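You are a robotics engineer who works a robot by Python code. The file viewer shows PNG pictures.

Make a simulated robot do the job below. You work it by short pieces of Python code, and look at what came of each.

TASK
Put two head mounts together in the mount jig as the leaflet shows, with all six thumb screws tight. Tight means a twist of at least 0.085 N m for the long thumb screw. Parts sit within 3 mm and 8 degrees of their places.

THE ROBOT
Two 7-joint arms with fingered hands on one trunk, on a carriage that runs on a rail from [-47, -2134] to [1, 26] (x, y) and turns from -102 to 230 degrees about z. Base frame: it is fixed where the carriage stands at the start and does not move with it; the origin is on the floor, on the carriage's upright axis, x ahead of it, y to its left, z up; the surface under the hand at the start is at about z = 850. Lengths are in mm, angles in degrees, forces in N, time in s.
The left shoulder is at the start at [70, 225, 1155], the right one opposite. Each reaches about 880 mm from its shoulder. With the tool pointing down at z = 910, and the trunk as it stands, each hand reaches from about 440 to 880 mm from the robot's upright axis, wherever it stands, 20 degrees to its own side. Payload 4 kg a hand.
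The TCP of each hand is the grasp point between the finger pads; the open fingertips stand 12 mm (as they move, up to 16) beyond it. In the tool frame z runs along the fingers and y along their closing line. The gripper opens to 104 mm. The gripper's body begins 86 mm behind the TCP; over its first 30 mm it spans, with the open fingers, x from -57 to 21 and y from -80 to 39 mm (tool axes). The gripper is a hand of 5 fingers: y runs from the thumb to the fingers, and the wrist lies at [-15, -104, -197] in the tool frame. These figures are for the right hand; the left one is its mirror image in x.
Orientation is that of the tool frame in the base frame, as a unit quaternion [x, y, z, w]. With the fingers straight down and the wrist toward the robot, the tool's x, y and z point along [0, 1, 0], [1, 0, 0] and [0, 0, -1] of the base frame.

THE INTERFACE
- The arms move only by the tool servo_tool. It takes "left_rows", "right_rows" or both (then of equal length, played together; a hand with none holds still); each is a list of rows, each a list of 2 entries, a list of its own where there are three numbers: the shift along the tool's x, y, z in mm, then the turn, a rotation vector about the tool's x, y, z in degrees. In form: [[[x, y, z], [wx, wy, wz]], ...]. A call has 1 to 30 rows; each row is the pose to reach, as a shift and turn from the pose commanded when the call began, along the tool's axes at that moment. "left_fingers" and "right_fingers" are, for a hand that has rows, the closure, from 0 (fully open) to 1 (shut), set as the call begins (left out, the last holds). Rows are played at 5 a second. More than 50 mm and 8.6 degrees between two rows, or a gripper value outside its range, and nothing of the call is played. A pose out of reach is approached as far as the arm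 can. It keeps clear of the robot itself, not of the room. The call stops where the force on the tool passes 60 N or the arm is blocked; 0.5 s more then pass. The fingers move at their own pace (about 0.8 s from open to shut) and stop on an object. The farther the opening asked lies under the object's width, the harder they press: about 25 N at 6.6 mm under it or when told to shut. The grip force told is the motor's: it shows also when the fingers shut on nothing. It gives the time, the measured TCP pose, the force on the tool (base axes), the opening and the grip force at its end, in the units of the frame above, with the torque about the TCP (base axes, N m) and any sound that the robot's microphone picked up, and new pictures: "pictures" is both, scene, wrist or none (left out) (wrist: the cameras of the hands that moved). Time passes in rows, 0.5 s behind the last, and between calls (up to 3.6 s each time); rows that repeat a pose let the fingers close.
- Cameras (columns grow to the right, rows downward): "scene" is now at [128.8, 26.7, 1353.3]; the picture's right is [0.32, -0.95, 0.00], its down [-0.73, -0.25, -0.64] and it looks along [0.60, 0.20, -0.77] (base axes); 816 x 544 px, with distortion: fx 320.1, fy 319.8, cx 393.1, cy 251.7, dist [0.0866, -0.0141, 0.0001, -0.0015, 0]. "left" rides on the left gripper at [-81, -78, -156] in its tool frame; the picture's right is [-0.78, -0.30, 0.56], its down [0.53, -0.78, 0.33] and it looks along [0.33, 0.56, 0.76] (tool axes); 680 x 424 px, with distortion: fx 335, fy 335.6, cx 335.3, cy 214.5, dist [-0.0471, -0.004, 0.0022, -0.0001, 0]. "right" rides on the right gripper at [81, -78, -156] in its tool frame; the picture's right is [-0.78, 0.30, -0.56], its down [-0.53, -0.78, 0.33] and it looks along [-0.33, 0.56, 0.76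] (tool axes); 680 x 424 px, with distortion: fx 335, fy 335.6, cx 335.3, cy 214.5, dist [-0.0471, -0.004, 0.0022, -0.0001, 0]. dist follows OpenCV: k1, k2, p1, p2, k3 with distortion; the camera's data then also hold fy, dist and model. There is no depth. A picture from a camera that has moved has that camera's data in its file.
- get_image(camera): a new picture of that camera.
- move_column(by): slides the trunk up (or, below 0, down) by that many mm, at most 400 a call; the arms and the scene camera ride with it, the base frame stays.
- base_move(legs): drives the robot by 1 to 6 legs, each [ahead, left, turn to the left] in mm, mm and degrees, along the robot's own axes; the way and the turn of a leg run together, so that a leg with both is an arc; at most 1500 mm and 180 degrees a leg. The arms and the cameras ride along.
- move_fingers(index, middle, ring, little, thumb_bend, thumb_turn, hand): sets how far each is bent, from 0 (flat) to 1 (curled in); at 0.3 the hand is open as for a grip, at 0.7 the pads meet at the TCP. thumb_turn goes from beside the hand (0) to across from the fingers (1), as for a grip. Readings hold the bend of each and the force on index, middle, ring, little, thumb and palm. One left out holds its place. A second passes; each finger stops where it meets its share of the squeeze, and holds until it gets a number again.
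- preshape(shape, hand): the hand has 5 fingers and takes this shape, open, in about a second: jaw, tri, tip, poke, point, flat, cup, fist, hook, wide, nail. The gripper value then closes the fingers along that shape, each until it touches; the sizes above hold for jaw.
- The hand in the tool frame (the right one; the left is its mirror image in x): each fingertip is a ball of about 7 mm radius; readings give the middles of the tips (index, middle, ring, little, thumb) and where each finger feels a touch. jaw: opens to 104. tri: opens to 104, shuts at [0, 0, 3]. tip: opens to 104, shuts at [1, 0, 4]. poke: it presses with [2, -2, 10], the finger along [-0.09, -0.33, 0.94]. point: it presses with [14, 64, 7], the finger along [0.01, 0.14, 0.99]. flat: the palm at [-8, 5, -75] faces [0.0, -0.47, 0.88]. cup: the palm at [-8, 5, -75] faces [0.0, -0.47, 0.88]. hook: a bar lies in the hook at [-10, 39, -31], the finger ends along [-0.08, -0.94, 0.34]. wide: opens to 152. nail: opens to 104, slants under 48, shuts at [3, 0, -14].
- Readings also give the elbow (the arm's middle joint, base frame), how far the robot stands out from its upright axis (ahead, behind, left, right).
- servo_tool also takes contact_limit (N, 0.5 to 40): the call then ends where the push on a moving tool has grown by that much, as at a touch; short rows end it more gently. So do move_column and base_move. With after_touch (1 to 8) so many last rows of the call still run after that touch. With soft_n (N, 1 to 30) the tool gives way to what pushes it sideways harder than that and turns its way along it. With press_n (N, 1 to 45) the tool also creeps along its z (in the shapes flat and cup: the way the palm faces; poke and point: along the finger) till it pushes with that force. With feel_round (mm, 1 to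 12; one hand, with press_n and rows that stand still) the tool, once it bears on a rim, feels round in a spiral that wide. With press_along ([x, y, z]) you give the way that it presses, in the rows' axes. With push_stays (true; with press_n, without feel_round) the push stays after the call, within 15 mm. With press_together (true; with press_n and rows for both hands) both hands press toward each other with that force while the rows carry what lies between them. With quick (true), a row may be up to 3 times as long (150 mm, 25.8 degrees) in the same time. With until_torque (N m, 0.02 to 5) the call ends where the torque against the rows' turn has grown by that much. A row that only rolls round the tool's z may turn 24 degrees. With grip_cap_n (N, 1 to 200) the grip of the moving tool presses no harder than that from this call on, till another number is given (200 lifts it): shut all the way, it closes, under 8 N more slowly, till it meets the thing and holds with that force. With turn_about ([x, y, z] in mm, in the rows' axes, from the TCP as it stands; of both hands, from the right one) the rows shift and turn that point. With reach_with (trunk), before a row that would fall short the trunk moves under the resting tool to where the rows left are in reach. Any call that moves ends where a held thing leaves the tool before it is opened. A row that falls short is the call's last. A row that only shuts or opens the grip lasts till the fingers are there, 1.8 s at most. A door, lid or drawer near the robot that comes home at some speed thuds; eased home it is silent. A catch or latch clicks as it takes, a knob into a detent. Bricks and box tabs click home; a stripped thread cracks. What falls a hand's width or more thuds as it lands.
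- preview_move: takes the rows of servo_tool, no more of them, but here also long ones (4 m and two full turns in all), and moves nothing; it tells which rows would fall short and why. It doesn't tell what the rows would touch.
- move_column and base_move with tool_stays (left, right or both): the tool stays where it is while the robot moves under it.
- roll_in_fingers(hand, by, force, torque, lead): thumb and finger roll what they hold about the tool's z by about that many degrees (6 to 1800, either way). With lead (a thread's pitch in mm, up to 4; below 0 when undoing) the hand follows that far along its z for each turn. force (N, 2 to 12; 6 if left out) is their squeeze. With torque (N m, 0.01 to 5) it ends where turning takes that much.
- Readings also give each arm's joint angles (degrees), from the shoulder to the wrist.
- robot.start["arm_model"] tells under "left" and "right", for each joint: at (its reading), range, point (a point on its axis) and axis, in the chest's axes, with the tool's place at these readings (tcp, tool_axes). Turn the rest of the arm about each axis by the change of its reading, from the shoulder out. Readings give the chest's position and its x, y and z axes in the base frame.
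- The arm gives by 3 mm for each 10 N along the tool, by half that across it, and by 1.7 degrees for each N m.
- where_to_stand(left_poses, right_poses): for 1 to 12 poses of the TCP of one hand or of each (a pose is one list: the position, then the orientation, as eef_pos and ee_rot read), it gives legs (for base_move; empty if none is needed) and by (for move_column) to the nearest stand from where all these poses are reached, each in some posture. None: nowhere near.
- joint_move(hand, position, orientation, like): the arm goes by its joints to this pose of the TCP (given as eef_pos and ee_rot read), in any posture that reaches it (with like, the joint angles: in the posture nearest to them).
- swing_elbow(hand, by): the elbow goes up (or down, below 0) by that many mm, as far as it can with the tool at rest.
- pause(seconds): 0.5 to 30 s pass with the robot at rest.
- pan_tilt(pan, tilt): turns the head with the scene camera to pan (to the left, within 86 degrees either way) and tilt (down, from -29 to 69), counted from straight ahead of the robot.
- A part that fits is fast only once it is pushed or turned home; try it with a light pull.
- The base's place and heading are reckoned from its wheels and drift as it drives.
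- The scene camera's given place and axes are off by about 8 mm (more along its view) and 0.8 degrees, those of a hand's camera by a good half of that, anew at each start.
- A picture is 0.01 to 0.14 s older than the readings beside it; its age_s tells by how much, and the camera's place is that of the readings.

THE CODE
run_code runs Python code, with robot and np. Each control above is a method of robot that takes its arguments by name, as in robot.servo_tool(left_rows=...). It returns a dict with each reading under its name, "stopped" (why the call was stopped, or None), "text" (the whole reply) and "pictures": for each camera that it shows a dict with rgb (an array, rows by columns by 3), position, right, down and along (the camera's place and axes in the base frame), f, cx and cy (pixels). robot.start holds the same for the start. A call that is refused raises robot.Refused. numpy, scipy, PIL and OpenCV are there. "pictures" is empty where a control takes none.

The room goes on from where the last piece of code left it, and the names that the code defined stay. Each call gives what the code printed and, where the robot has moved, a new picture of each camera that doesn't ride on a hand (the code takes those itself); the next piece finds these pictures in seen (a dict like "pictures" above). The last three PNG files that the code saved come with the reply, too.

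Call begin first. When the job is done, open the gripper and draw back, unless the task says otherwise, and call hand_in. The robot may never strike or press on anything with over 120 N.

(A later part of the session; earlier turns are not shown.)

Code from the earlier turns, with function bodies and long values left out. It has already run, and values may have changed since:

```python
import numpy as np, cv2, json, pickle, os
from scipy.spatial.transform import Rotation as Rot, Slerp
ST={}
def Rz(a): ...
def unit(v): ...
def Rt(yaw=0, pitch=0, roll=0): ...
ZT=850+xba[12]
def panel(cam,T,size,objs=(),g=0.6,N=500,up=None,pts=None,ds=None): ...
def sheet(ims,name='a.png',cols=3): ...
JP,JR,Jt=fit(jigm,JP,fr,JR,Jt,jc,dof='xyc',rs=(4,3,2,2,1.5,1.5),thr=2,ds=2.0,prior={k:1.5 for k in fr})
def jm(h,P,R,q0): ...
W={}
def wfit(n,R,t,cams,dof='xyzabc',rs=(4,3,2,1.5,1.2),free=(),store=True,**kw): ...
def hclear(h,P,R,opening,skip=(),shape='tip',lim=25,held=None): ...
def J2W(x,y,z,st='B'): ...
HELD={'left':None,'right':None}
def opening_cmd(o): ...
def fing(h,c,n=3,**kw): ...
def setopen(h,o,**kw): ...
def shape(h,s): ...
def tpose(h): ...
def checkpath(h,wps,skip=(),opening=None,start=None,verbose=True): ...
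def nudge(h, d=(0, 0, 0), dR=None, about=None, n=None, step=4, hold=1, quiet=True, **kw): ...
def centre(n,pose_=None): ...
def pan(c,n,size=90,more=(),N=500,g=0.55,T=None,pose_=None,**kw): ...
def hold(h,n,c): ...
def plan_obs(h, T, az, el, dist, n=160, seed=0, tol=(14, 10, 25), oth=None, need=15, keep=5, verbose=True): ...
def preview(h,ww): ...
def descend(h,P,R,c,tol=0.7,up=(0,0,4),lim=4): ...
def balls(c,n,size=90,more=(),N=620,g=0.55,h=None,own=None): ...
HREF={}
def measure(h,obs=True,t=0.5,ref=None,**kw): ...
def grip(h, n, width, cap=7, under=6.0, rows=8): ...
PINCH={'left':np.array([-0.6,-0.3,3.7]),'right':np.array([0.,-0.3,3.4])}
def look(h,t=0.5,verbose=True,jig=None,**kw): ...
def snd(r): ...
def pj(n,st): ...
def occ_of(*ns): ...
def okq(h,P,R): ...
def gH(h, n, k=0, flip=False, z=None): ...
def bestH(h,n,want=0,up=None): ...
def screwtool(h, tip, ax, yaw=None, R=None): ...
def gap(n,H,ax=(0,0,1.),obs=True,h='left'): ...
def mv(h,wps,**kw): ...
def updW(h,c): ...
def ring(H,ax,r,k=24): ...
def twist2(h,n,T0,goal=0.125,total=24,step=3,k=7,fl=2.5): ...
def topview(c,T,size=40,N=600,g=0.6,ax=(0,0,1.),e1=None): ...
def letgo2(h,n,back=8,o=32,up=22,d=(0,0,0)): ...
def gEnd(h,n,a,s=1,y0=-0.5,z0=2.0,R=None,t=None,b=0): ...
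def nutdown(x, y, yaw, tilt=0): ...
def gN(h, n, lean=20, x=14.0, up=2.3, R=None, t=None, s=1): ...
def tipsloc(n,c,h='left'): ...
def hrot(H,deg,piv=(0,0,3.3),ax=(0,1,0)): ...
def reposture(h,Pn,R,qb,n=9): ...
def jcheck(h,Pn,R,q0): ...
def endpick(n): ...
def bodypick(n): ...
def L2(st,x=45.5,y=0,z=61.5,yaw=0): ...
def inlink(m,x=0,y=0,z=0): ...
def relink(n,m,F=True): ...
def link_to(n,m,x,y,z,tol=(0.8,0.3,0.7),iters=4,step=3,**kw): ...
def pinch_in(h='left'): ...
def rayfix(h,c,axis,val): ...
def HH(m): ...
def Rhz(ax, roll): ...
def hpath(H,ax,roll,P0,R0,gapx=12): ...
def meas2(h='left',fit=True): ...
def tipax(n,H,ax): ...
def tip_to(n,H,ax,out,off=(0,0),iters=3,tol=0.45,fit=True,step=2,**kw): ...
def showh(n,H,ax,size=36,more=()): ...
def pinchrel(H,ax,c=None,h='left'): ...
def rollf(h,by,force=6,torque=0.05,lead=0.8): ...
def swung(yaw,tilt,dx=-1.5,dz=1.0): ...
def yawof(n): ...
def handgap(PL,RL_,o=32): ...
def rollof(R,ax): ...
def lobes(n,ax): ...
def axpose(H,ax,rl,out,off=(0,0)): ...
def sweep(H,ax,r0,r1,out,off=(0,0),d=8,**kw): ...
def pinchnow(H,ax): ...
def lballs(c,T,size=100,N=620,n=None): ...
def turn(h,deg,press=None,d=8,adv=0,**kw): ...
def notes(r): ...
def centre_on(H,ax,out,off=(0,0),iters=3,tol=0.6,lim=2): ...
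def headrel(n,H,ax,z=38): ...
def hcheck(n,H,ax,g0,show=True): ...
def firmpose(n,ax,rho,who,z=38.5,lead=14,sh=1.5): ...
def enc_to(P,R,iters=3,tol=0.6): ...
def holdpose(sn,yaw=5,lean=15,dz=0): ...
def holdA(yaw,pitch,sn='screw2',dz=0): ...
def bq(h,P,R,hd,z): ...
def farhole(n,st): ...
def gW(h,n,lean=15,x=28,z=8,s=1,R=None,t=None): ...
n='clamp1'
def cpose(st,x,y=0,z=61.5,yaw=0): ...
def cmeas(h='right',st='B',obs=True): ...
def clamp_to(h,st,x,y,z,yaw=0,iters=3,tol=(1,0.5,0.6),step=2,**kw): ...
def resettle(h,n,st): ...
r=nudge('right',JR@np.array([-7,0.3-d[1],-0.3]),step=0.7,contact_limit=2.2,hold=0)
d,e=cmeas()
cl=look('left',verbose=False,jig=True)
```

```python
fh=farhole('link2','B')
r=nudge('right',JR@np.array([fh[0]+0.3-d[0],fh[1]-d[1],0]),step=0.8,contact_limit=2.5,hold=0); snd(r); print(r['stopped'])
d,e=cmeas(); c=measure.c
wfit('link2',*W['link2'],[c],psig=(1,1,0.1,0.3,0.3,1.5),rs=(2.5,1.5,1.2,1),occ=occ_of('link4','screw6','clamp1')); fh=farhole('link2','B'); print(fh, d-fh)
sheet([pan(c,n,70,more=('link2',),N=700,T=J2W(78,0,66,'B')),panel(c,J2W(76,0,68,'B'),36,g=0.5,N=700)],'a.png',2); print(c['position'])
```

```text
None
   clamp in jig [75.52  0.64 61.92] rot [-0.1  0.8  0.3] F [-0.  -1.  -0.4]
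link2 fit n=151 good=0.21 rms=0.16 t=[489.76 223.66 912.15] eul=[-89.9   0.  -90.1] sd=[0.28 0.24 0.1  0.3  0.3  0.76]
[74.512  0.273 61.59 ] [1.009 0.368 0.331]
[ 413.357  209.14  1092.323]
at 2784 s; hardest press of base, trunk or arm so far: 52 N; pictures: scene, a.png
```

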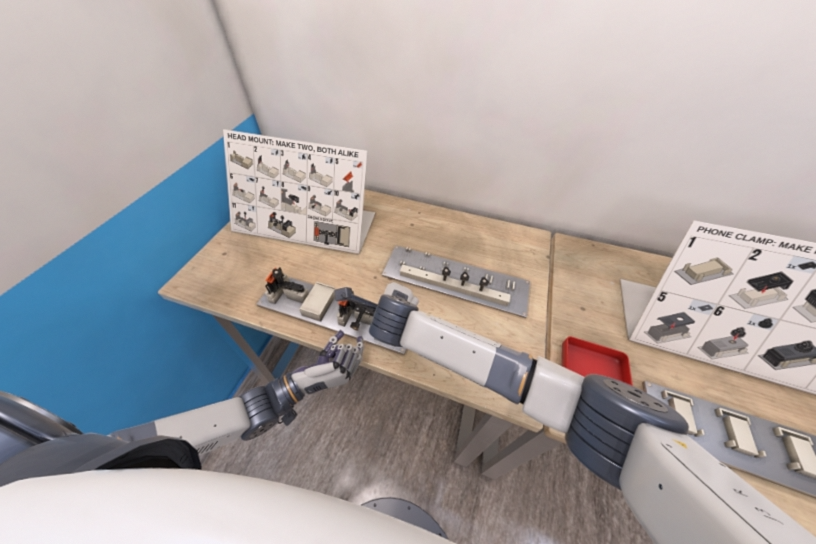

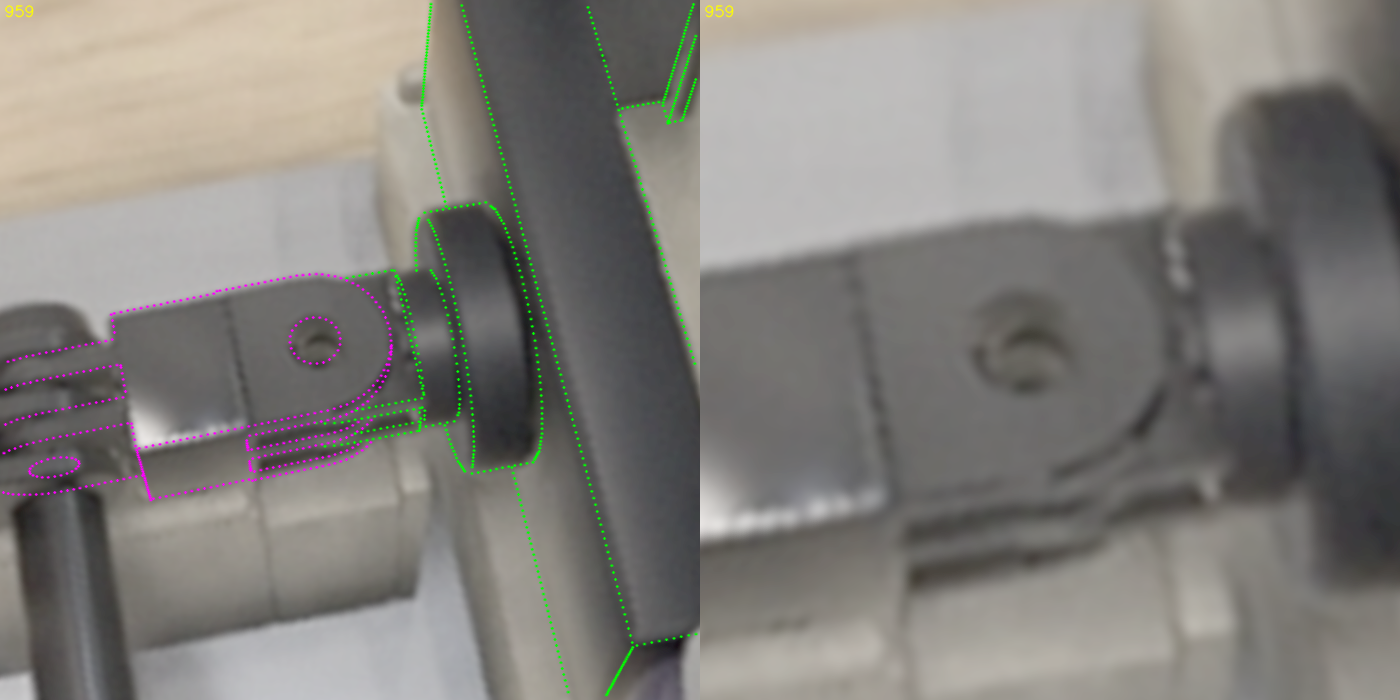

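```python
for k in range(3):
    e=fh-d; 
    if abs(e[0])<0.4 and abs(e[1])<0.5: break
    r=nudge('right',JR@np.array([e[0]*0.8,e[1]*0.6,0]),n=2); snd(r)
    d,_=cmeas(); c=measure.c
    wfit('link2',*W['link2'],[c],psig=(1,1,0.1,0.3,0.3,1.5),rs=(2.5,1.5,1.2,1),occ=occ_of('link4','screw6','clamp1')); fh=farhole('link2','B'); print(fh, d-fh)
for o in (80,84,92):
    r=fing('right',opening_cmd(o),3); snd(r)
HELD['right']=None
r=nudge('right',(0,0,30),step=6); snd(r)
r=nudge('right',(62,-20,0),step=12); snd(r)
c=look('right',jig=True); print(c['position'])
wfit(n,*W[n],[c],psig=(1,1,0.1,0.2,0.2,1),rs=(2.5,1.5,1.2,1),occ=occ_of('link2')); pj(n,'B')
wfit('link2',*W['link2'],[c],psig=(1,1,0.1,0.3,0.3,1.5),rs=(2.5,1.5,1.2,1),occ=occ_of('link4','screw6','clamp1')); fh=farhole('link2','B'); print(fh)
sheet([pan(c,n,70,more=('link2',),N=700,T=J2W(78,0,66,'B')),panel(c,J2W(75,0,68,'B'),30,g=0.5,N=700)],'a.png',2)
```

```text
clamp in jig [75.57  0.73 61.79] rot [0.  0.9 0.2] F [ 0.1 -0.3  0.4]
link2 fit n=150 good=0.23 rms=0.15 t=[489.71 223.72 912.15] eul=[-89.9   0.  -89.9] sd=[0.27 0.23 0.1  0.3  0.3  0.73]
[74.452  0.316 61.587] [1.116 0.412 0.201]
   clamp in jig [74.37 -0.27 61.04] rot [-0.1 -1.4  0.5] F [-0.1 -0.2 -0.2]
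link2 fit n=145 good=0.17 rms=0.19 t=[489.72 224.34 912.15] eul=[-89.9   0.  -90.5] sd=[0.36 0.35 0.1  0.3  0.3  0.92]
[73.84  -0.002 61.582] [ 0.527 -0.268 -0.54 ]
   clamp in jig [72.88  0.34 61.62] rot [0.1 1.  0.5] F [0.8 0.1 0.5]
link2 fit n=143 good=0.18 rms=0.12 t=[490.19 224.96 912.15] eul=[-89.9   0.  -90.7] sd=[0.32 0.4  0.1  0.3  0.29 0.83]
[73.206  0.378 61.585] [-0.326 -0.042  0.035]
loc 963 right n 1038 d [-0.67  0.34 -0.31 -0.02  0.02 -0.05] sd 0.06 tcp [549.06 149.09 953.05]
[ 473.731  190.587 1122.634]
clamp1 fit n=312 good=0.30 rms=0.19 t=[489.44 197.28 912.17] eul=[  0.1   1.  -91. ] sd=[0.16 0.1  0.1  0.18 0.2  0.21]
   clamp1 in jig [73.21 -0.03 61.62] [0.1 1.  0.3]
link2 fit n=100 good=0.29 rms=0.19 t=[490.14 224.51 912.15] eul=[-89.9   0.1 -91.1] sd=[0.15 0.24 0.1  0.3  0.3  0.51]
[73.655  0.133 61.58 ]
at 2794 s; hardest press of base, trunk or arm so far: 52 N; pictures: scene, a.png
```

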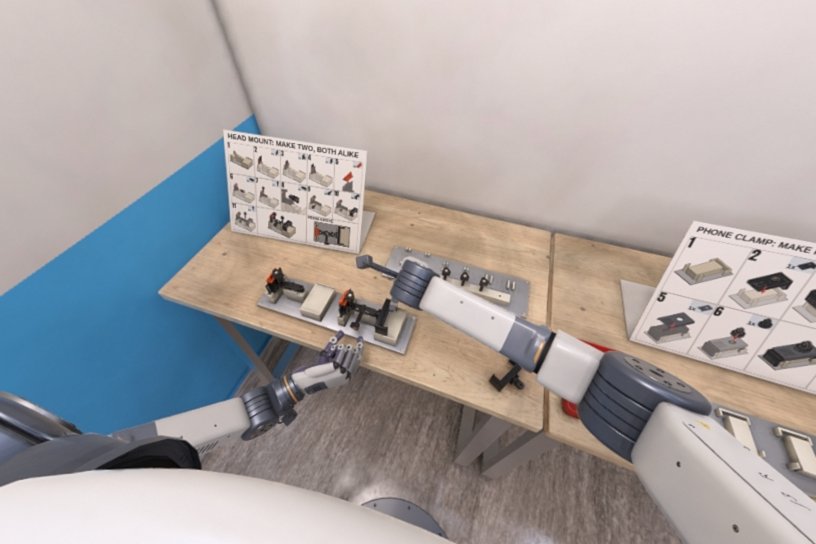

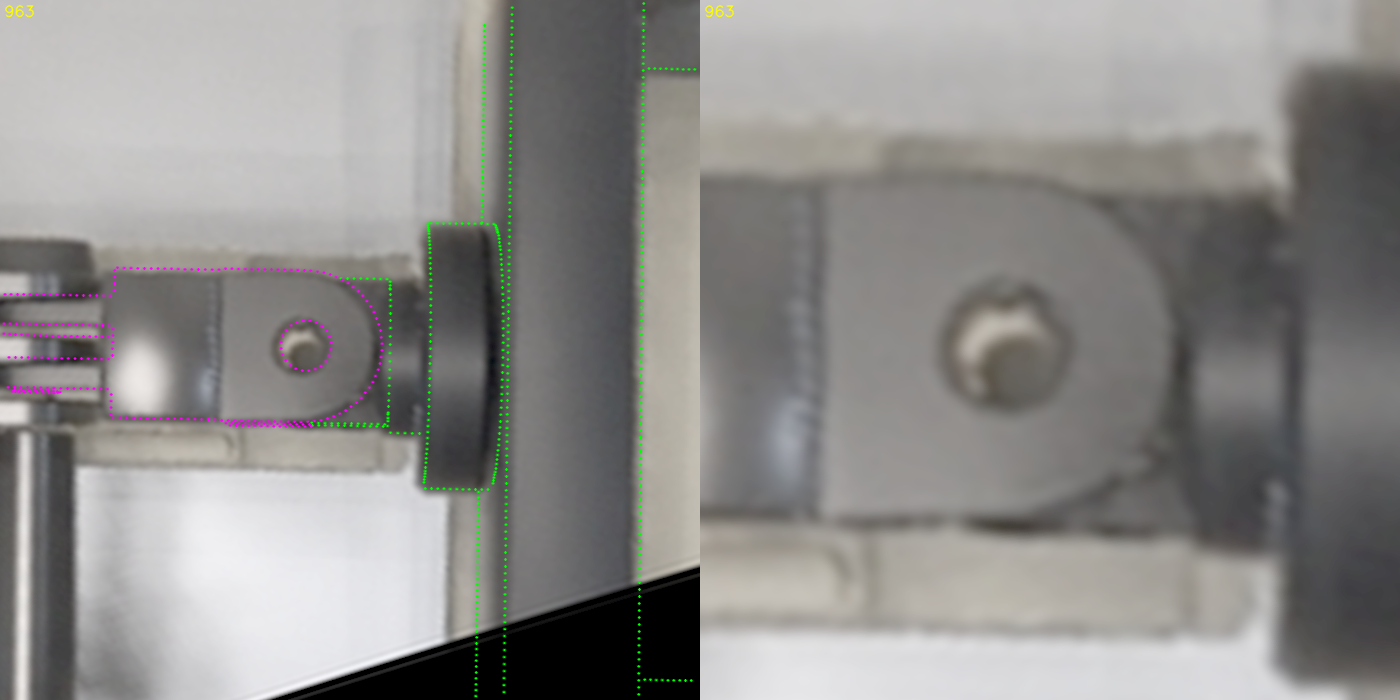

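```python
HB3=J2W(73.4,0.1,69.3,'B')
def head_pick2(h,n,want=0,via=(),lift=28):
    k,fl=bestH(h,n,want); GP,GR=gH(h,n,k,fl)
    P0,R0=tpose(h); setopen(h,32)
    mv(h,list(via)+[(GP+[0,0,80],GR),(GP+[0,0,28],GR)],astep=7)
    c=look(h); wfit(n,*W[n],[c],psig=(0.4,0.4,0.1,0.4,0.4,4),rs=(2,1.5,1.2))
    k,fl=bestH(h,n,want); GP,GR=gH(h,n,k,fl)
    descend(h,GP,GR,c,tol=0.6)
    for cap,o in ((10,14),(14,13),(20,11)):
        r=fing(h,opening_cmd(o),8,grip_cap_n=cap); snd(r)
        print('   grip',cap,ST[h+'_finger forces'],ST[h+'_opening'],ST[h+'_mean force'],[ST[h+'_fingertips'][i] for i in (0,4)])
        if ST[h+'_finger forces'][0]>4.5: break
    c=look(h,verbose=False); hold(h,n,c); HREF[h]=HELD[h]
    r=nudge(h,(0,0,lift),step=2.5,contact_limit=4); snd(r)
    if r['stopped']: print('   stopped')
    measure(h,obs=False,verbose=True,psig=(0.8,0.8,0.3,2,2.5,6),rs=(3,2,1.5,1.2)); HREF[h]=HELD[h]
    sheet([balls(measure.c,n,70,N=560),panel(measure.c,centre(n),70,N=560,g=0.5)],'a.png',2); print(ST[h+'_finger forces'])
n='screw5'
for yaw in (15,30,45,60,90): print(yaw,okq('right',HB3+[0,0,45],Rt(yaw)))
head_pick2('right',n,want=20,via=[(np.array([580,100,1010.]),Rt(10,0))])
```

```text
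15 (15, [50, -8, -86, 72, 14, -73, 72])
30 (18, [51, -5, -87, 75, 20, -63, 58])
45 (21, [54, -2, -88, 75, 30, -54, 42])
60 (22, [57, -1, -90, 72, 45, -45, 22])
90 (20, [61, -3, -92, 60, 85, -43, -34])
  head pinch yaw 19.4 index on lobe
  path: near [] margin 23 q [53, 17, -72, 65, 34, -48, 36] 
loc 964 right n 747 d [ 0.02  0.8  -0.65 -0.1   0.1  -0.08] sd 0.07 tcp [663.46 -43.83 949.19]
screw5 fit n=129 good=0.33 rms=0.13 t=[660.23 -43.47 880.44] eul=[-0.   0.  19.9] sd=[0.21 0.16 0.1  0.3  0.32 2.04]
  head pinch yaw 19.9 index on lobe
   servo 965 n 637 err [ 1.98 -1.35 -4.01] 0.27
   servo 966 n 618 err [-0.14  0.6   0.32] 0.35
   servo 967 n 606 err [ 0.27 -0.53  0.29] 0.4
   servo 968 n 620 err [-1.21  0.34 -0.67] 0.6
   servo end 969 [ 0.4  -0.47  0.37] 0.37
   grip 10 [7.9, 0.0, 0.0, 0.0, 8.6, 0.0] 17.5 [0.26, -0.09, -0.09] [[-0.5, 14.6, 4.4], [-0.2, -17.1, 3.2]]
hfit screw5 good 0.27 pinch in part [ 1.64  1.28 37.59] change rot [ 0.3 -0.1  2.7] pos [-0.72 -0.04 -0.05] sd [0.3  0.33 0.29 0.46 0.4  3.11] {}
[8.0, 0.0, 0.0, 0.1, 8.7, 0.0]
at 2813 s; hardest press of base, trunk or arm so far: 52 N; pictures: scene, a.png
```

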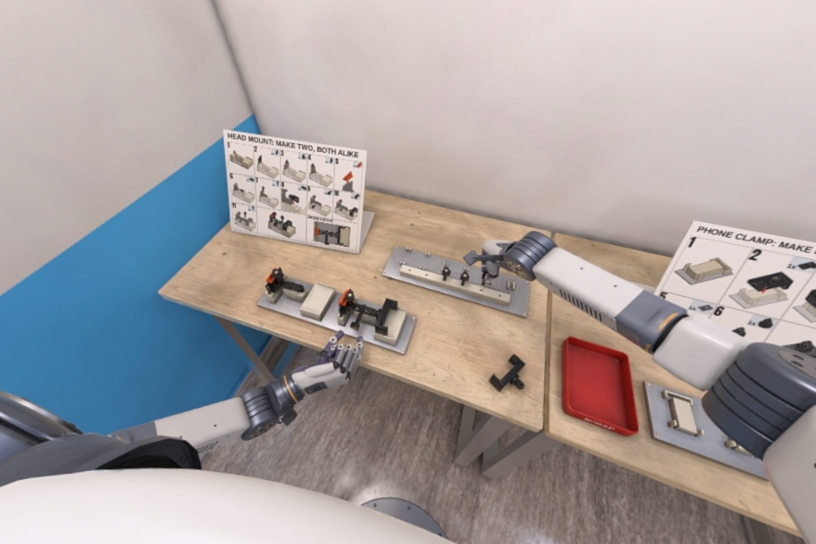

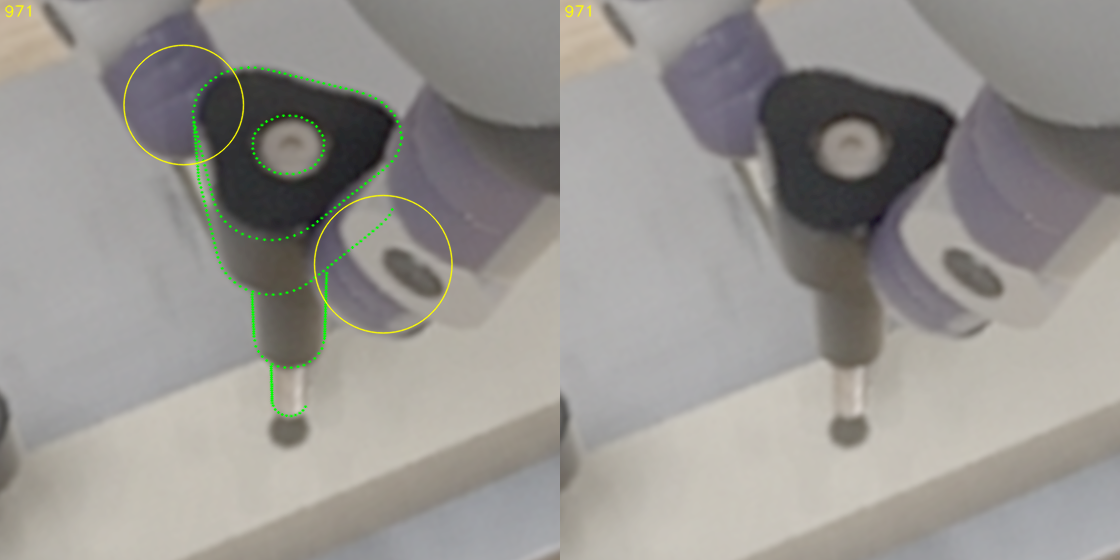

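```python
nudge('right',(0,0,40),step=10)
PF,RF=screwtool('right',HB3-[0,0,18],(0,0,1.),yaw=60)
OTH=[(PF,RF),(PF+[0,0,40],RF),(PF,Rz(30)@RF),(PF,Rz(-35)@RF)]
P0,R0=tpose('left')
wps=[(np.array([405,260,960.]),R0),(np.array([430,380,1080.]),R0)]
checkpath('left',wps); print(preview('left',wps)[1].split('\n')[0])
mv('left',wps,step=20); print(ST['left_joint angles'],ST['left_elbow'])
shape('left','fist')
o=plan_obs('left',HB3+[0,0,14],-55,20,230,tol=(15,8,30),n=500,oth=OTH)
print(o[0] if o else None)
```

```text
path: near [] margin 44 q [-18, 81, -40, 100, 48, 59, -76] 
every row is in reach
  path: near [] margin 44 q [-18, 81, -40, 100, 48, 59, -76] 
[-31.1, 78.0, -23.8, 101.1, 42.7, 55.1, -73.4] [45.1, 554.9, 1332.9]
  obs 2.44 [392. 269. 891.] [-2, 63, -61, 103, -48, -27, -136] 36 ((-45, 25, 258), array([529., 304.]), 106) of 3
  obs 3.01 [370. 264. 880.] [11, 67, -77, 102, -55, -22, -143] 29 ((-42, 27, 248), array([569., 200.]), 87) of 3
(np.float64(2.4354254443113916), array([392.299, 269.191, 890.533]), array([[-0.686,  0.395,  0.61 ],
       [-0.302,  0.608, -0.734],
       [-0.662, -0.688, -0.298]]), array([  -1.799,   62.978,  -61.027,  103.336,  -47.582,  -26.763, -136.207]), 35.79347904570116, (-45, 25, 258), array([529., 304.]), 106)
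at 2820 s; hardest press of base, trunk or arm so far: 52 N; pictures: scene
```

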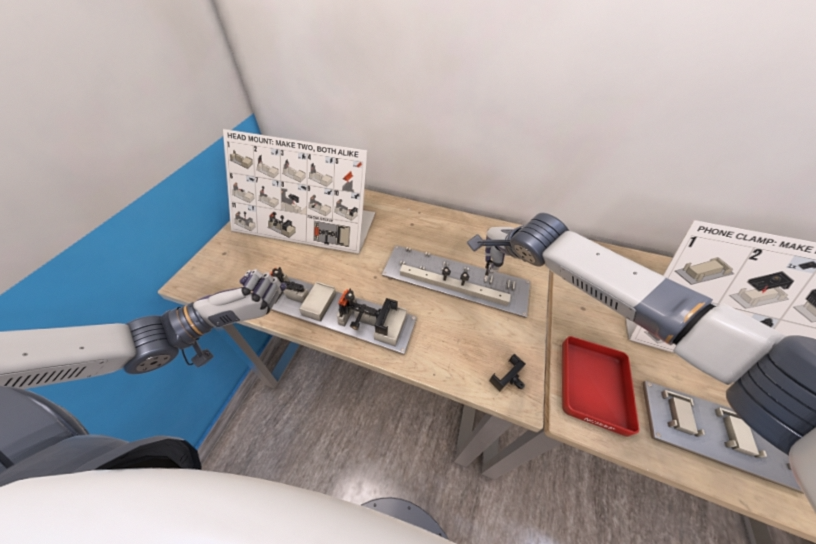

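```python
import time, inspect
print(ST['left_eef_pos'],ST['left_joint angles'],ST['right_eef_pos'],ST['right_joint angles'],ST['chest position'])
print(len(o)); 
for e in o[:3]: print([np.round(x,2) if not isinstance(x,(str,tuple,list)) else x for x in e])
print(HB3)
OP,OR=o[0][1],o[0][2]
qb=jcheck('left',OP+[30,60,140],OR,[-2,63,-61,103,-48,-27,-136])
```

```text
[428.8, 376.6, 1079.7] [-31.1, 78.0, -23.8, 101.1, 42.7, 55.2, -73.4] [662.5, -42.4, 990.4] [61.9, 20.2, -82.4, 70.6, 42.0, -49.0, 41.9] [-0.1, -0.1, 1407.8]
3
[np.float64(2.44), array([392.3 , 269.19, 890.53]), array([[-0.69,  0.4 ,  0.61],
       [-0.3 ,  0.61, -0.73],
       [-0.66, -0.69, -0.3 ]]), array([  -1.8 ,   62.98,  -61.03,  103.34,  -47.58,  -26.76, -136.21]), np.float64(35.79), (-45, 25, 258), array([529., 304.]), np.int64(106)]
[np.float64(3.01), array([370.29, 264.49, 879.63]), array([[-0.7 ,  0.61,  0.36],
       [ 0.07,  0.57, -0.82],
       [-0.71, -0.55, -0.44]]), array([  11.24,   67.26,  -77.19,  101.98,  -54.9 ,  -22.06, -142.88]), np.float64(29.12), (-42, 27, 248), array([569., 200.]), np.int64(87)]
[np.float64(3.3), array([373.5 , 243.27, 901.21]), array([[-0.74,  0.42,  0.53],
       [-0.32,  0.46, -0.82],
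       [-0.59, -0.78, -0.21]]), array([ -12.41,   61.21,  -47.67,  104.03,  -53.53,  -13.25, -132.55]), np.float64(39.45), (-44, 24, 260), array([517., 241.]), np.int64(110)]
[489.569 197.084 919.843]
ik [  12.   87.  -67.  121.  -32.  -23. -136.] (np.float64(2.604892696897332e-13), np.float64(3.1269748442882615e-14), 23.373616130234396)
    [ 428.  377. 1079.] []
    [ 420.  343. 1057.] []
    [ 410.  319. 1036.] []
    [ 402.  306. 1020.] [(80.6, 'index', 'base2')]
    [ 397.  302. 1007.] [(73.7, 'index', 'base2')]
    [ 397.  305. 1001.] [(70.2, 'index', 'base2')]
    [ 402.  312. 1002.] [(70.5, 'index', 'base2')]
    [ 411.  321. 1012.] [(78.6, 'index', 'base2')]
    [ 422.  329. 1031.] []
at 2820 s; hardest press of base, trunk or arm so far: 52 N; pictures: none, as the robot has not moved
```

```python
r=jm('left',OP+[30,60,140],OR,qb); notes(r)
print(ST['left_eef_pos'],ST['left_elbow'],ST['chest position'])
n='screw5'
for yaw in (45,60,75):
    PF,PR=screwtool('right',HB3-[0,0,18],[0,0,1],yaw); print(yaw,okq('right',PF,PR),hclear('right',PF,PR,32,skip=(n,))[:4])
print(hclear('left',OP,OR,58,lim=90)[:4])
```

```text
jm [  16.   87.  -70.  121.  -32.  -23. -136.] 0.0 23
t=2822.3 stop=None | left p=[422.2, 328.3, 1030.1] F=[0.0, 0.0, -0.3] T=[0.01, 0.01, 0.03] open=0.0 grip=0.1 ff=[0.0, 0.0, 0.0, 0.0, 0.0, 0.0]
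   hardest press of base, trunk or arm so far: 52 N
[2.6, 86.9, -56.6, 120.4, -30.7, -22.4, -137.7]
[422.2, 328.3, 1030.1] [82.8, 563.3, 1374.1] [0.4, -0.2, 1409.2]
45 (21, [52, -2, -86, 74, 29, -54, 40]) [(18.1, 'thumb', 'clamp1'), (19.0, 'index', 'screw1'), (19.3, 'index2', 'screw1')]
60 (22, [54, -1, -87, 71, 44, -47, 19]) [(11.1, 'index', 'screw1'), (11.1, 'index2', 'screw1'), (18.1, 'thumb', 'clamp1')]
75 (21, [57, -2, -87, 66, 63, -43, -7]) [(5.1, 'index', 'screw1'), (5.1, 'index2', 'screw1'), (18.1, 'thumb', 'clamp1')]
[(6.8, 'index', 'table'), (6.8, 'index2', 'table'), (16.8, 'index3', 'table'), (20.0, 'mid', 'table')]
at 2822 s; hardest press of base, trunk or arm so far: 52 N; pictures: scene
```

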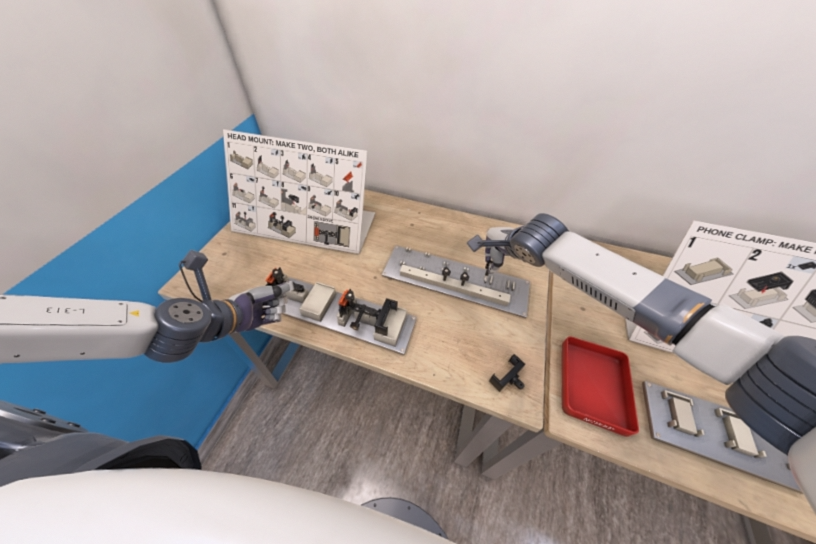

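```python
for yaw in (10,20,30,40):
    PF,PR=screwtool('right',HB3-[0,0,18],[0,0,1],yaw); print(yaw,okq('right',PF,PR),hclear('right',PF,PR,32,skip=(n,))[:4])
PF,PR=screwtool('right',HB3-[0,0,18],[0,0,1],38)
OTH=[(PF,PR),(PF+[0,0,40],PR),(PF,Rz(15)@PR),(PF,Rz(-35)@PR)]
o=plan_obs('left',HB3+[0,0,14],-45,23,250,tol=(20,8,30),oth=OTH,n=500)
```

```text
10 (13, [48, -10, -85, 70, 12, -75, 76]) [(22.1, 'thumb', 'clamp1')]
20 (16, [49, -7, -86, 72, 15, -69, 67]) [(20.1, 'thumb', 'clamp1')]
30 (18, [50, -5, -86, 74, 19, -63, 57]) [(18.8, 'thumb', 'clamp1')]
40 (20, [51, -3, -86, 74, 25, -57, 46]) [(18.2, 'thumb', 'clamp1'), (21.8, 'index', 'screw1'), (22.2, 'index2', 'screw1')]
  obs 0.89 [391. 227. 922.] [-5, 60, -60, 107, -59, -31, -120] 37 ((-38, 26, 261), array([457., 251.]), 86) of 146
  obs 0.93 [396. 277. 902.] [-2, 63, -62, 103, -59, -32, -127] 41 ((-43, 25, 271), array([501., 308.]), 99) of 146
at 2822 s; hardest press of base, trunk or arm so far: 52 N; pictures: none, as the robot has not moved
```

```python
OP,OR=o[1][1],o[1][2]
print(hclear('left',OP,OR,58,lim=60)[:4])
p0,R0=tpose('right'); hi=PF[2]+85
mv('right',[(np.r_[p0[:2],hi-10],R0),(np.r_[(p0[:2]+PF[:2])/2,hi],PR),(PF+[0,0,85],PR),(PF+[0,0,36],PR)],step=22)
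print(ST['right_grip_force'],ST['right_finger forces'])
mv('left',[(OP+[-10,20,60],OR),(OP,OR)],step=20)
meas2('right'); tipax(n,HB3,np.array([0,0,1.]))
showh(n,HB3,np.array([0,0,1.]),more=('clamp1','link2'))
```

```text
[(20.2, 'index', 'table'), (20.2, 'index2', 'table'), (22.3, 'index', 'jig'), (26.1, 'mid', 'table')]
  path: near [] margin 20 q [53, -3, -84, 79, 26, -63, 48] 
10.2 [8.4, 0.0, 0.0, 0.0, 8.9, 0.0]
  path: near [] margin 24 q [6, 64, -73, 103, -59, -36, -124] 
   tip (side,up,out) [ 0.09 -1.52 14.42] tilt deg [ 0.1 -0.5] F [-0.3  0.  -0.1]
at 2831 s; hardest press of base, trunk or arm so far: 52 N; pictures: scene, a.png
```

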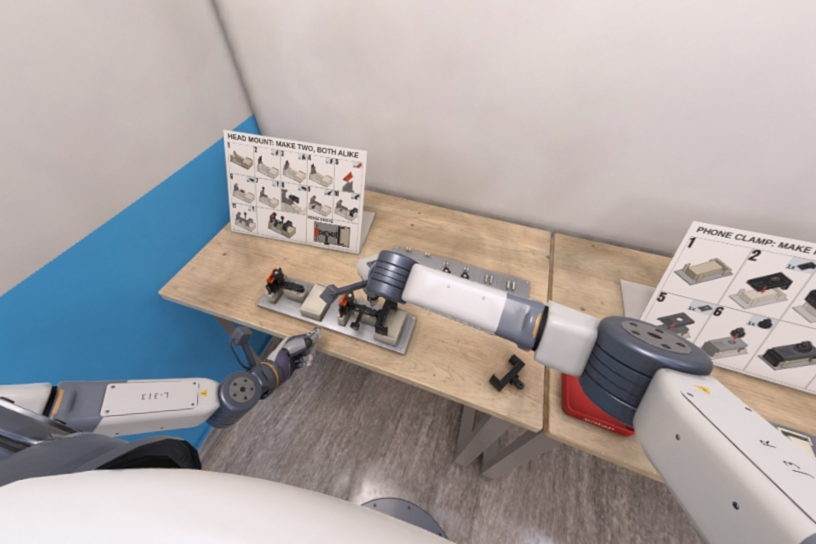

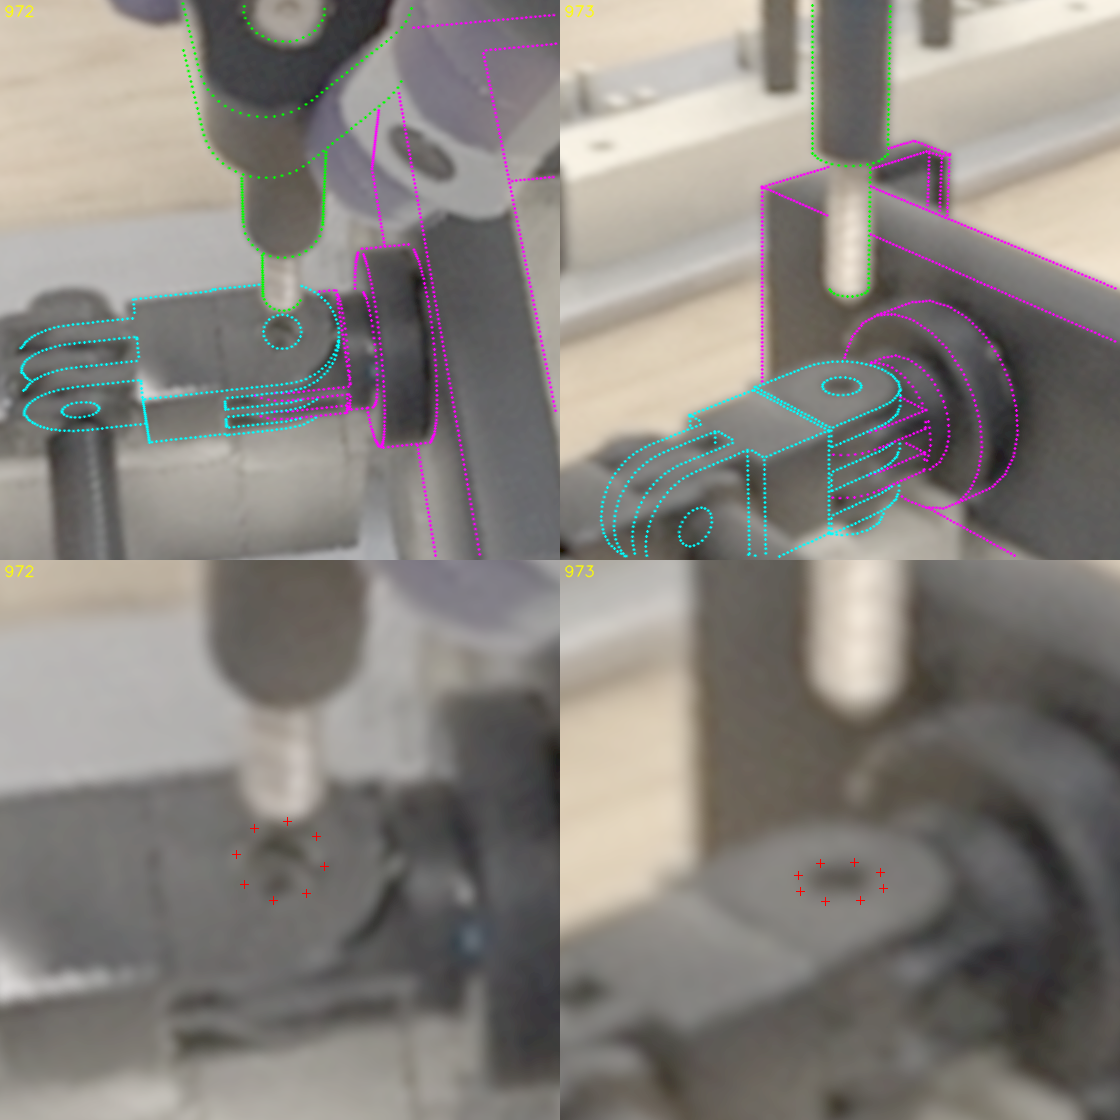

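```python
Z=np.array([0,0,1.])
def tipax(n,H,ax,h='left'):
    R,t=W[n]; tip=t-18*R[:,2]; e1=unit(np.cross([0,0,1.],ax)) if abs(ax[2])<0.7 else JR[:,0]; e2=np.cross(ax,e1)
    B=np.c_[e1,e2,ax]; d=B.T@(tip-H); a=B.T@R[:,2]
    print('   tip (side,up,out)',d.round(2),'tilt deg',np.degrees(a[:2]).round(1),'F',(B.T@np.array(ST[h+'_mean force'])).round(1)); return d,B

def tip_to(n,H,ax,out,off=(0,0),iters=3,tol=0.45,fit=True,step=2,h='left',**kw):
    for i in range(iters+1):
        meas2(h,fit=fit); d,B=tipax(n,H,ax,h); R,t=W[n]
        e=np.array([off[0],off[1],out])-d; a=np.degrees(np.arccos(np.clip(R[:,2]@ax,-1,1)))
        if (np.linalg.norm(e[:2])<tol and abs(e[2])<1.2 and a<1.3) or i==iters: return None
        r=nudge(h,B@e,Rot.from_rotvec(np.cross(R[:,2],ax)).as_matrix() if a>0.8 else None,about=t-18*R[:,2],step=step,**kw)
        if r['stopped']: return r

def centre_on(H,ax,out,off=(0,0),iters=3,tol=0.6,lim=2,h='left'):
    for i in range(iters+1):
        cl=look(h,verbose=False,jig=True); d,B=pinchrel(H,ax,cl,h=h); e=np.array([off[0],off[1],out])-d
        if (np.linalg.norm(e[:2])<tol and abs(e[2])<1.2) or i==iters: return cl
        r=nudge(h,B@e,step=3,contact_limit=lim); notes(r)
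        if r['stopped']: return cl
r=tip_to(n,HB3,Z,3.5,h='right',contact_limit=2.5); print(r and r['stopped'])
showh(n,HB3,Z,more=('clamp1','link2'))
```

```text
tip (side,up,out) [-0.17 -1.68 14.46] tilt deg [ 0.3 -0.3] F [-0.1 -0.1 -0. ]
   tip (side,up,out) [-0.59  1.86  4.65] tilt deg [ 0.5 -1. ] F [-0.1 -0.  -0.1]
   tip (side,up,out) [0.5  0.88 3.75] tilt deg [-0.4 -0.3] F [ 0.5  0.4 -0.3]
   tip (side,up,out) [-0.07 -0.84  2.84] tilt deg [-0.3 -0.3] F [ 0.   0.2 -0.1]
None
at 2836 s; hardest press of base, trunk or arm so far: 52 N; pictures: scene, a.png
```

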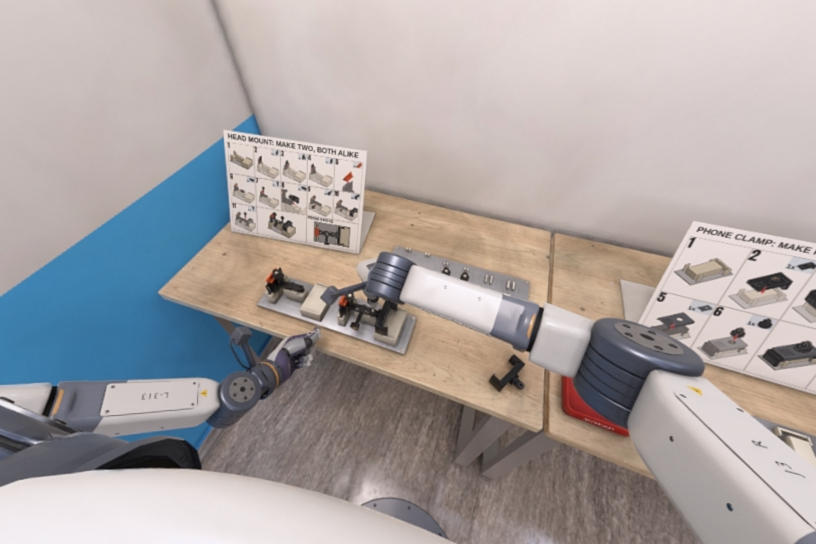

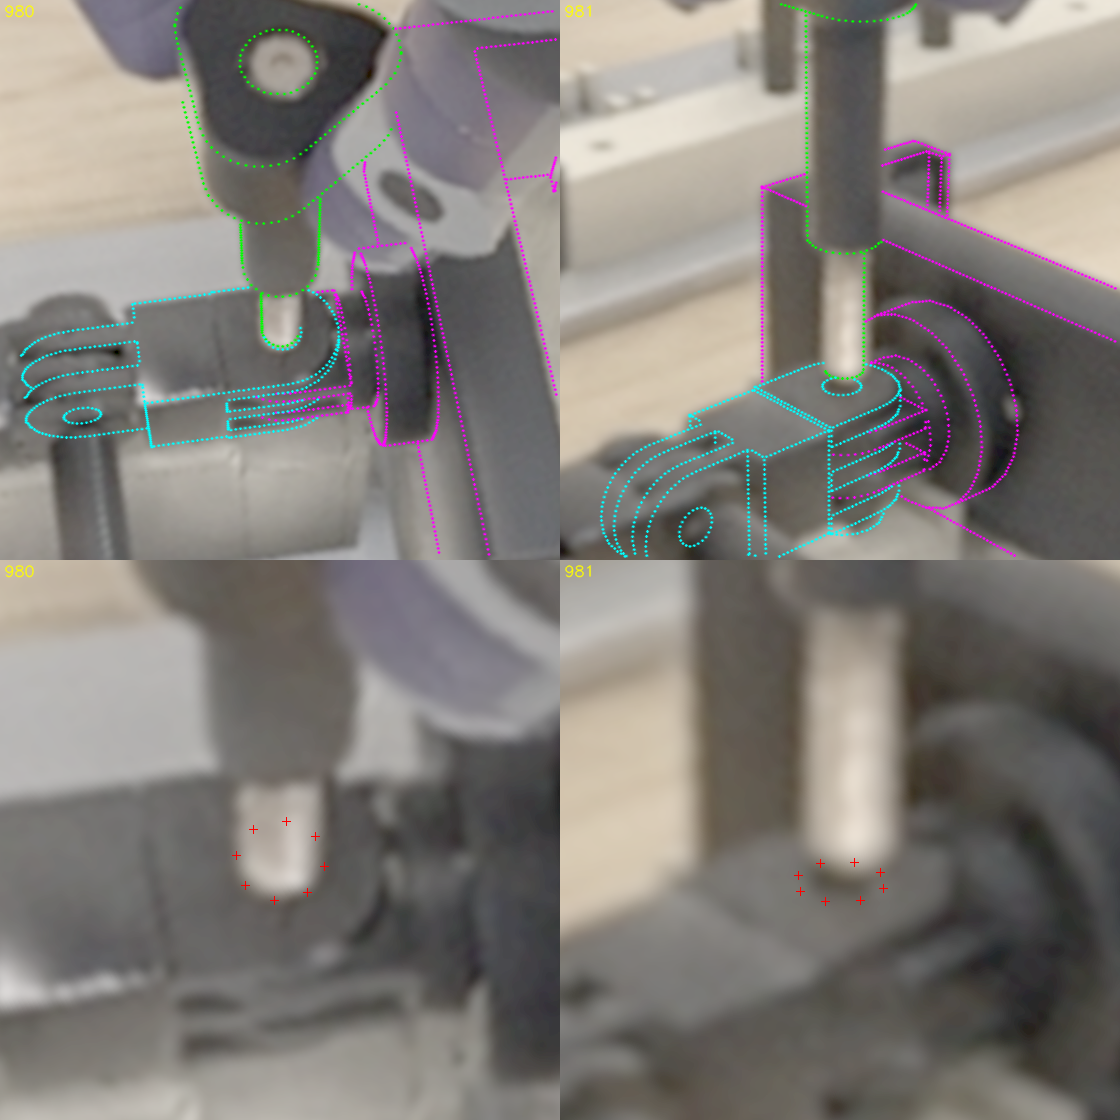

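```python
def insert2(h,n,H,ax,depths=(2.5,8,17),gain=0.6,lim=2.5):
    for depth in depths:
        d,B=tipax(n,H,ax,h)
        r=nudge(h,B@np.array([-d[0]*gain,-d[1]*gain,-(depth+d[2])]),step=0.8,contact_limit=lim,hold=2); snd(r); notes(r)
        meas2(h)
        if r['stopped']: print('   stopped'); break
    return tipax(n,H,ax,h)[0]
d=insert2('right',n,HB3,Z)
print(ST['right_mean force'],ST['right_finger forces'])
showh(n,HB3,Z,more=('clamp1','link2'))
```

```text
tip (side,up,out) [-0.07 -0.84  2.84] tilt deg [-0.3 -0.3] F [ 0.   0.2 -0.1]
hfit screw5 good 0.24 pinch in part [ 1.63  1.69 36.85] change rot [-0.2 -0.8  0.5] pos [-0.39 -0.02 -0.75] sd [0.25 0.19 0.17 0.34 0.37 2.34] {}
   tip (side,up,out) [ 0.5   0.39 -1.75] tilt deg [-1.3  0.1] F [-0.3 -0.2 -0.2]
   tip (side,up,out) [ 0.1  -0.18 -8.54] tilt deg [-0.6  0.2] F [-0.2 -0.3 -0.1]
hfit screw5 good 0.18 pinch in part [ 1.75  1.72 36.92] change rot [-0.1 -1.3  1. ] pos [-0.41 -0.14 -0.69] sd [0.3  0.23 0.2  0.56 1.04 2.9 ] {}
   tip (side,up,out) [  1.38  -0.19 -14.4 ] tilt deg [-1.8 -0.1] F [0.6 0.2 2.3]
[0.23, -0.6, 2.26] [8.5, 0.1, 0.0, 0.0, 9.0, 0.1]
at 2844 s; hardest press of base, trunk or arm so far: 52 N; pictures: scene, a.png
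```

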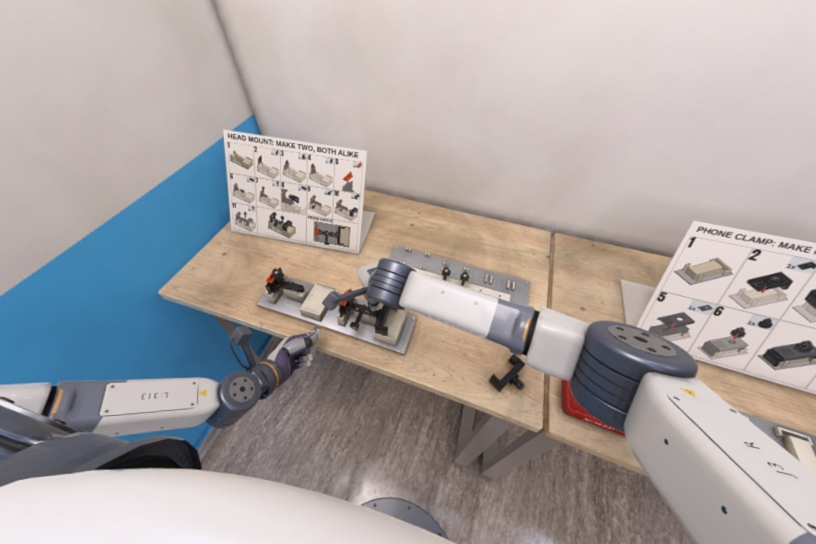

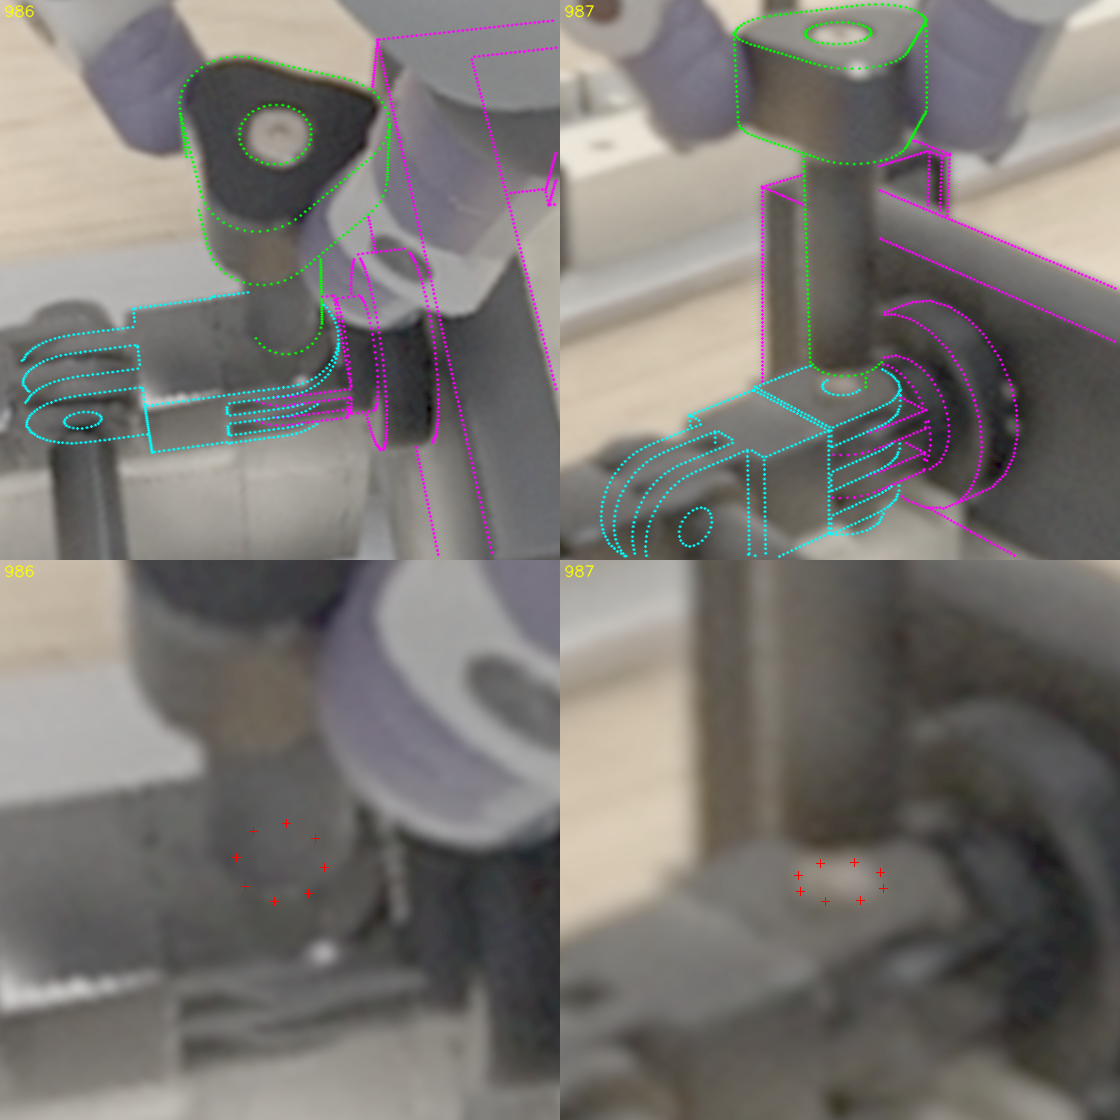

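```python
pinchrel(HB3,Z,measure.c,h='right'); print(PINCH)
r=fing('right',opening_cmd(30),5,grip_cap_n=10); snd(r); HELD['right']=None
gap(n,HB3,h='right'); headrel(n,HB3,Z)
g=(W[n][1]-HB3)@Z
hc=W[n][1]+W[n][0][:,2]*38-HB3; print('head',JR.T@hc)
cl=centre_on(HB3,Z,g+38.5,off=(0,0),h='right')
sheet([pan(c,n,80,more=('link2','clamp1'),N=560,T=HB3+Z*25,g=0.45) for c in (cl,look('left',verbose=False,jig=True))],'a.png',2)
```

```text
pinch (side,up,out) [-2.59 -0.07 40.31] tool tilt [-0.5  0.9]
{'left': array([-0.6, -0.3,  3.7]), 'right': array([ 0. , -0.3,  3.4])}
screw5 score 0.3 shoulder [489.2  196.42 923.48] axis [0.007 0.007 1.   ] lobe az 31.2
   gap (jig axes) [ 0.67 -0.36  3.63]
<string>:17: RuntimeWarning: invalid value encountered in divide
   head (side,up,out) [  nan   nan 41.63] gap 3.63
head [ 0.385 -0.09  41.63 ]
   pinch (side,up,out) [-2.58 -0.13 39.36] tool tilt [-0.5  1. ]
   pinch (side,up,out) [-0.17  0.88 41.31] tool tilt [-0.5  1. ]
   pinch (side,up,out) [ 0.06 -0.55 41.43] tool tilt [-0.5  1. ]
at 2850 s; hardest press of base, trunk or arm so far: 52 N; pictures: scene, a.png
```

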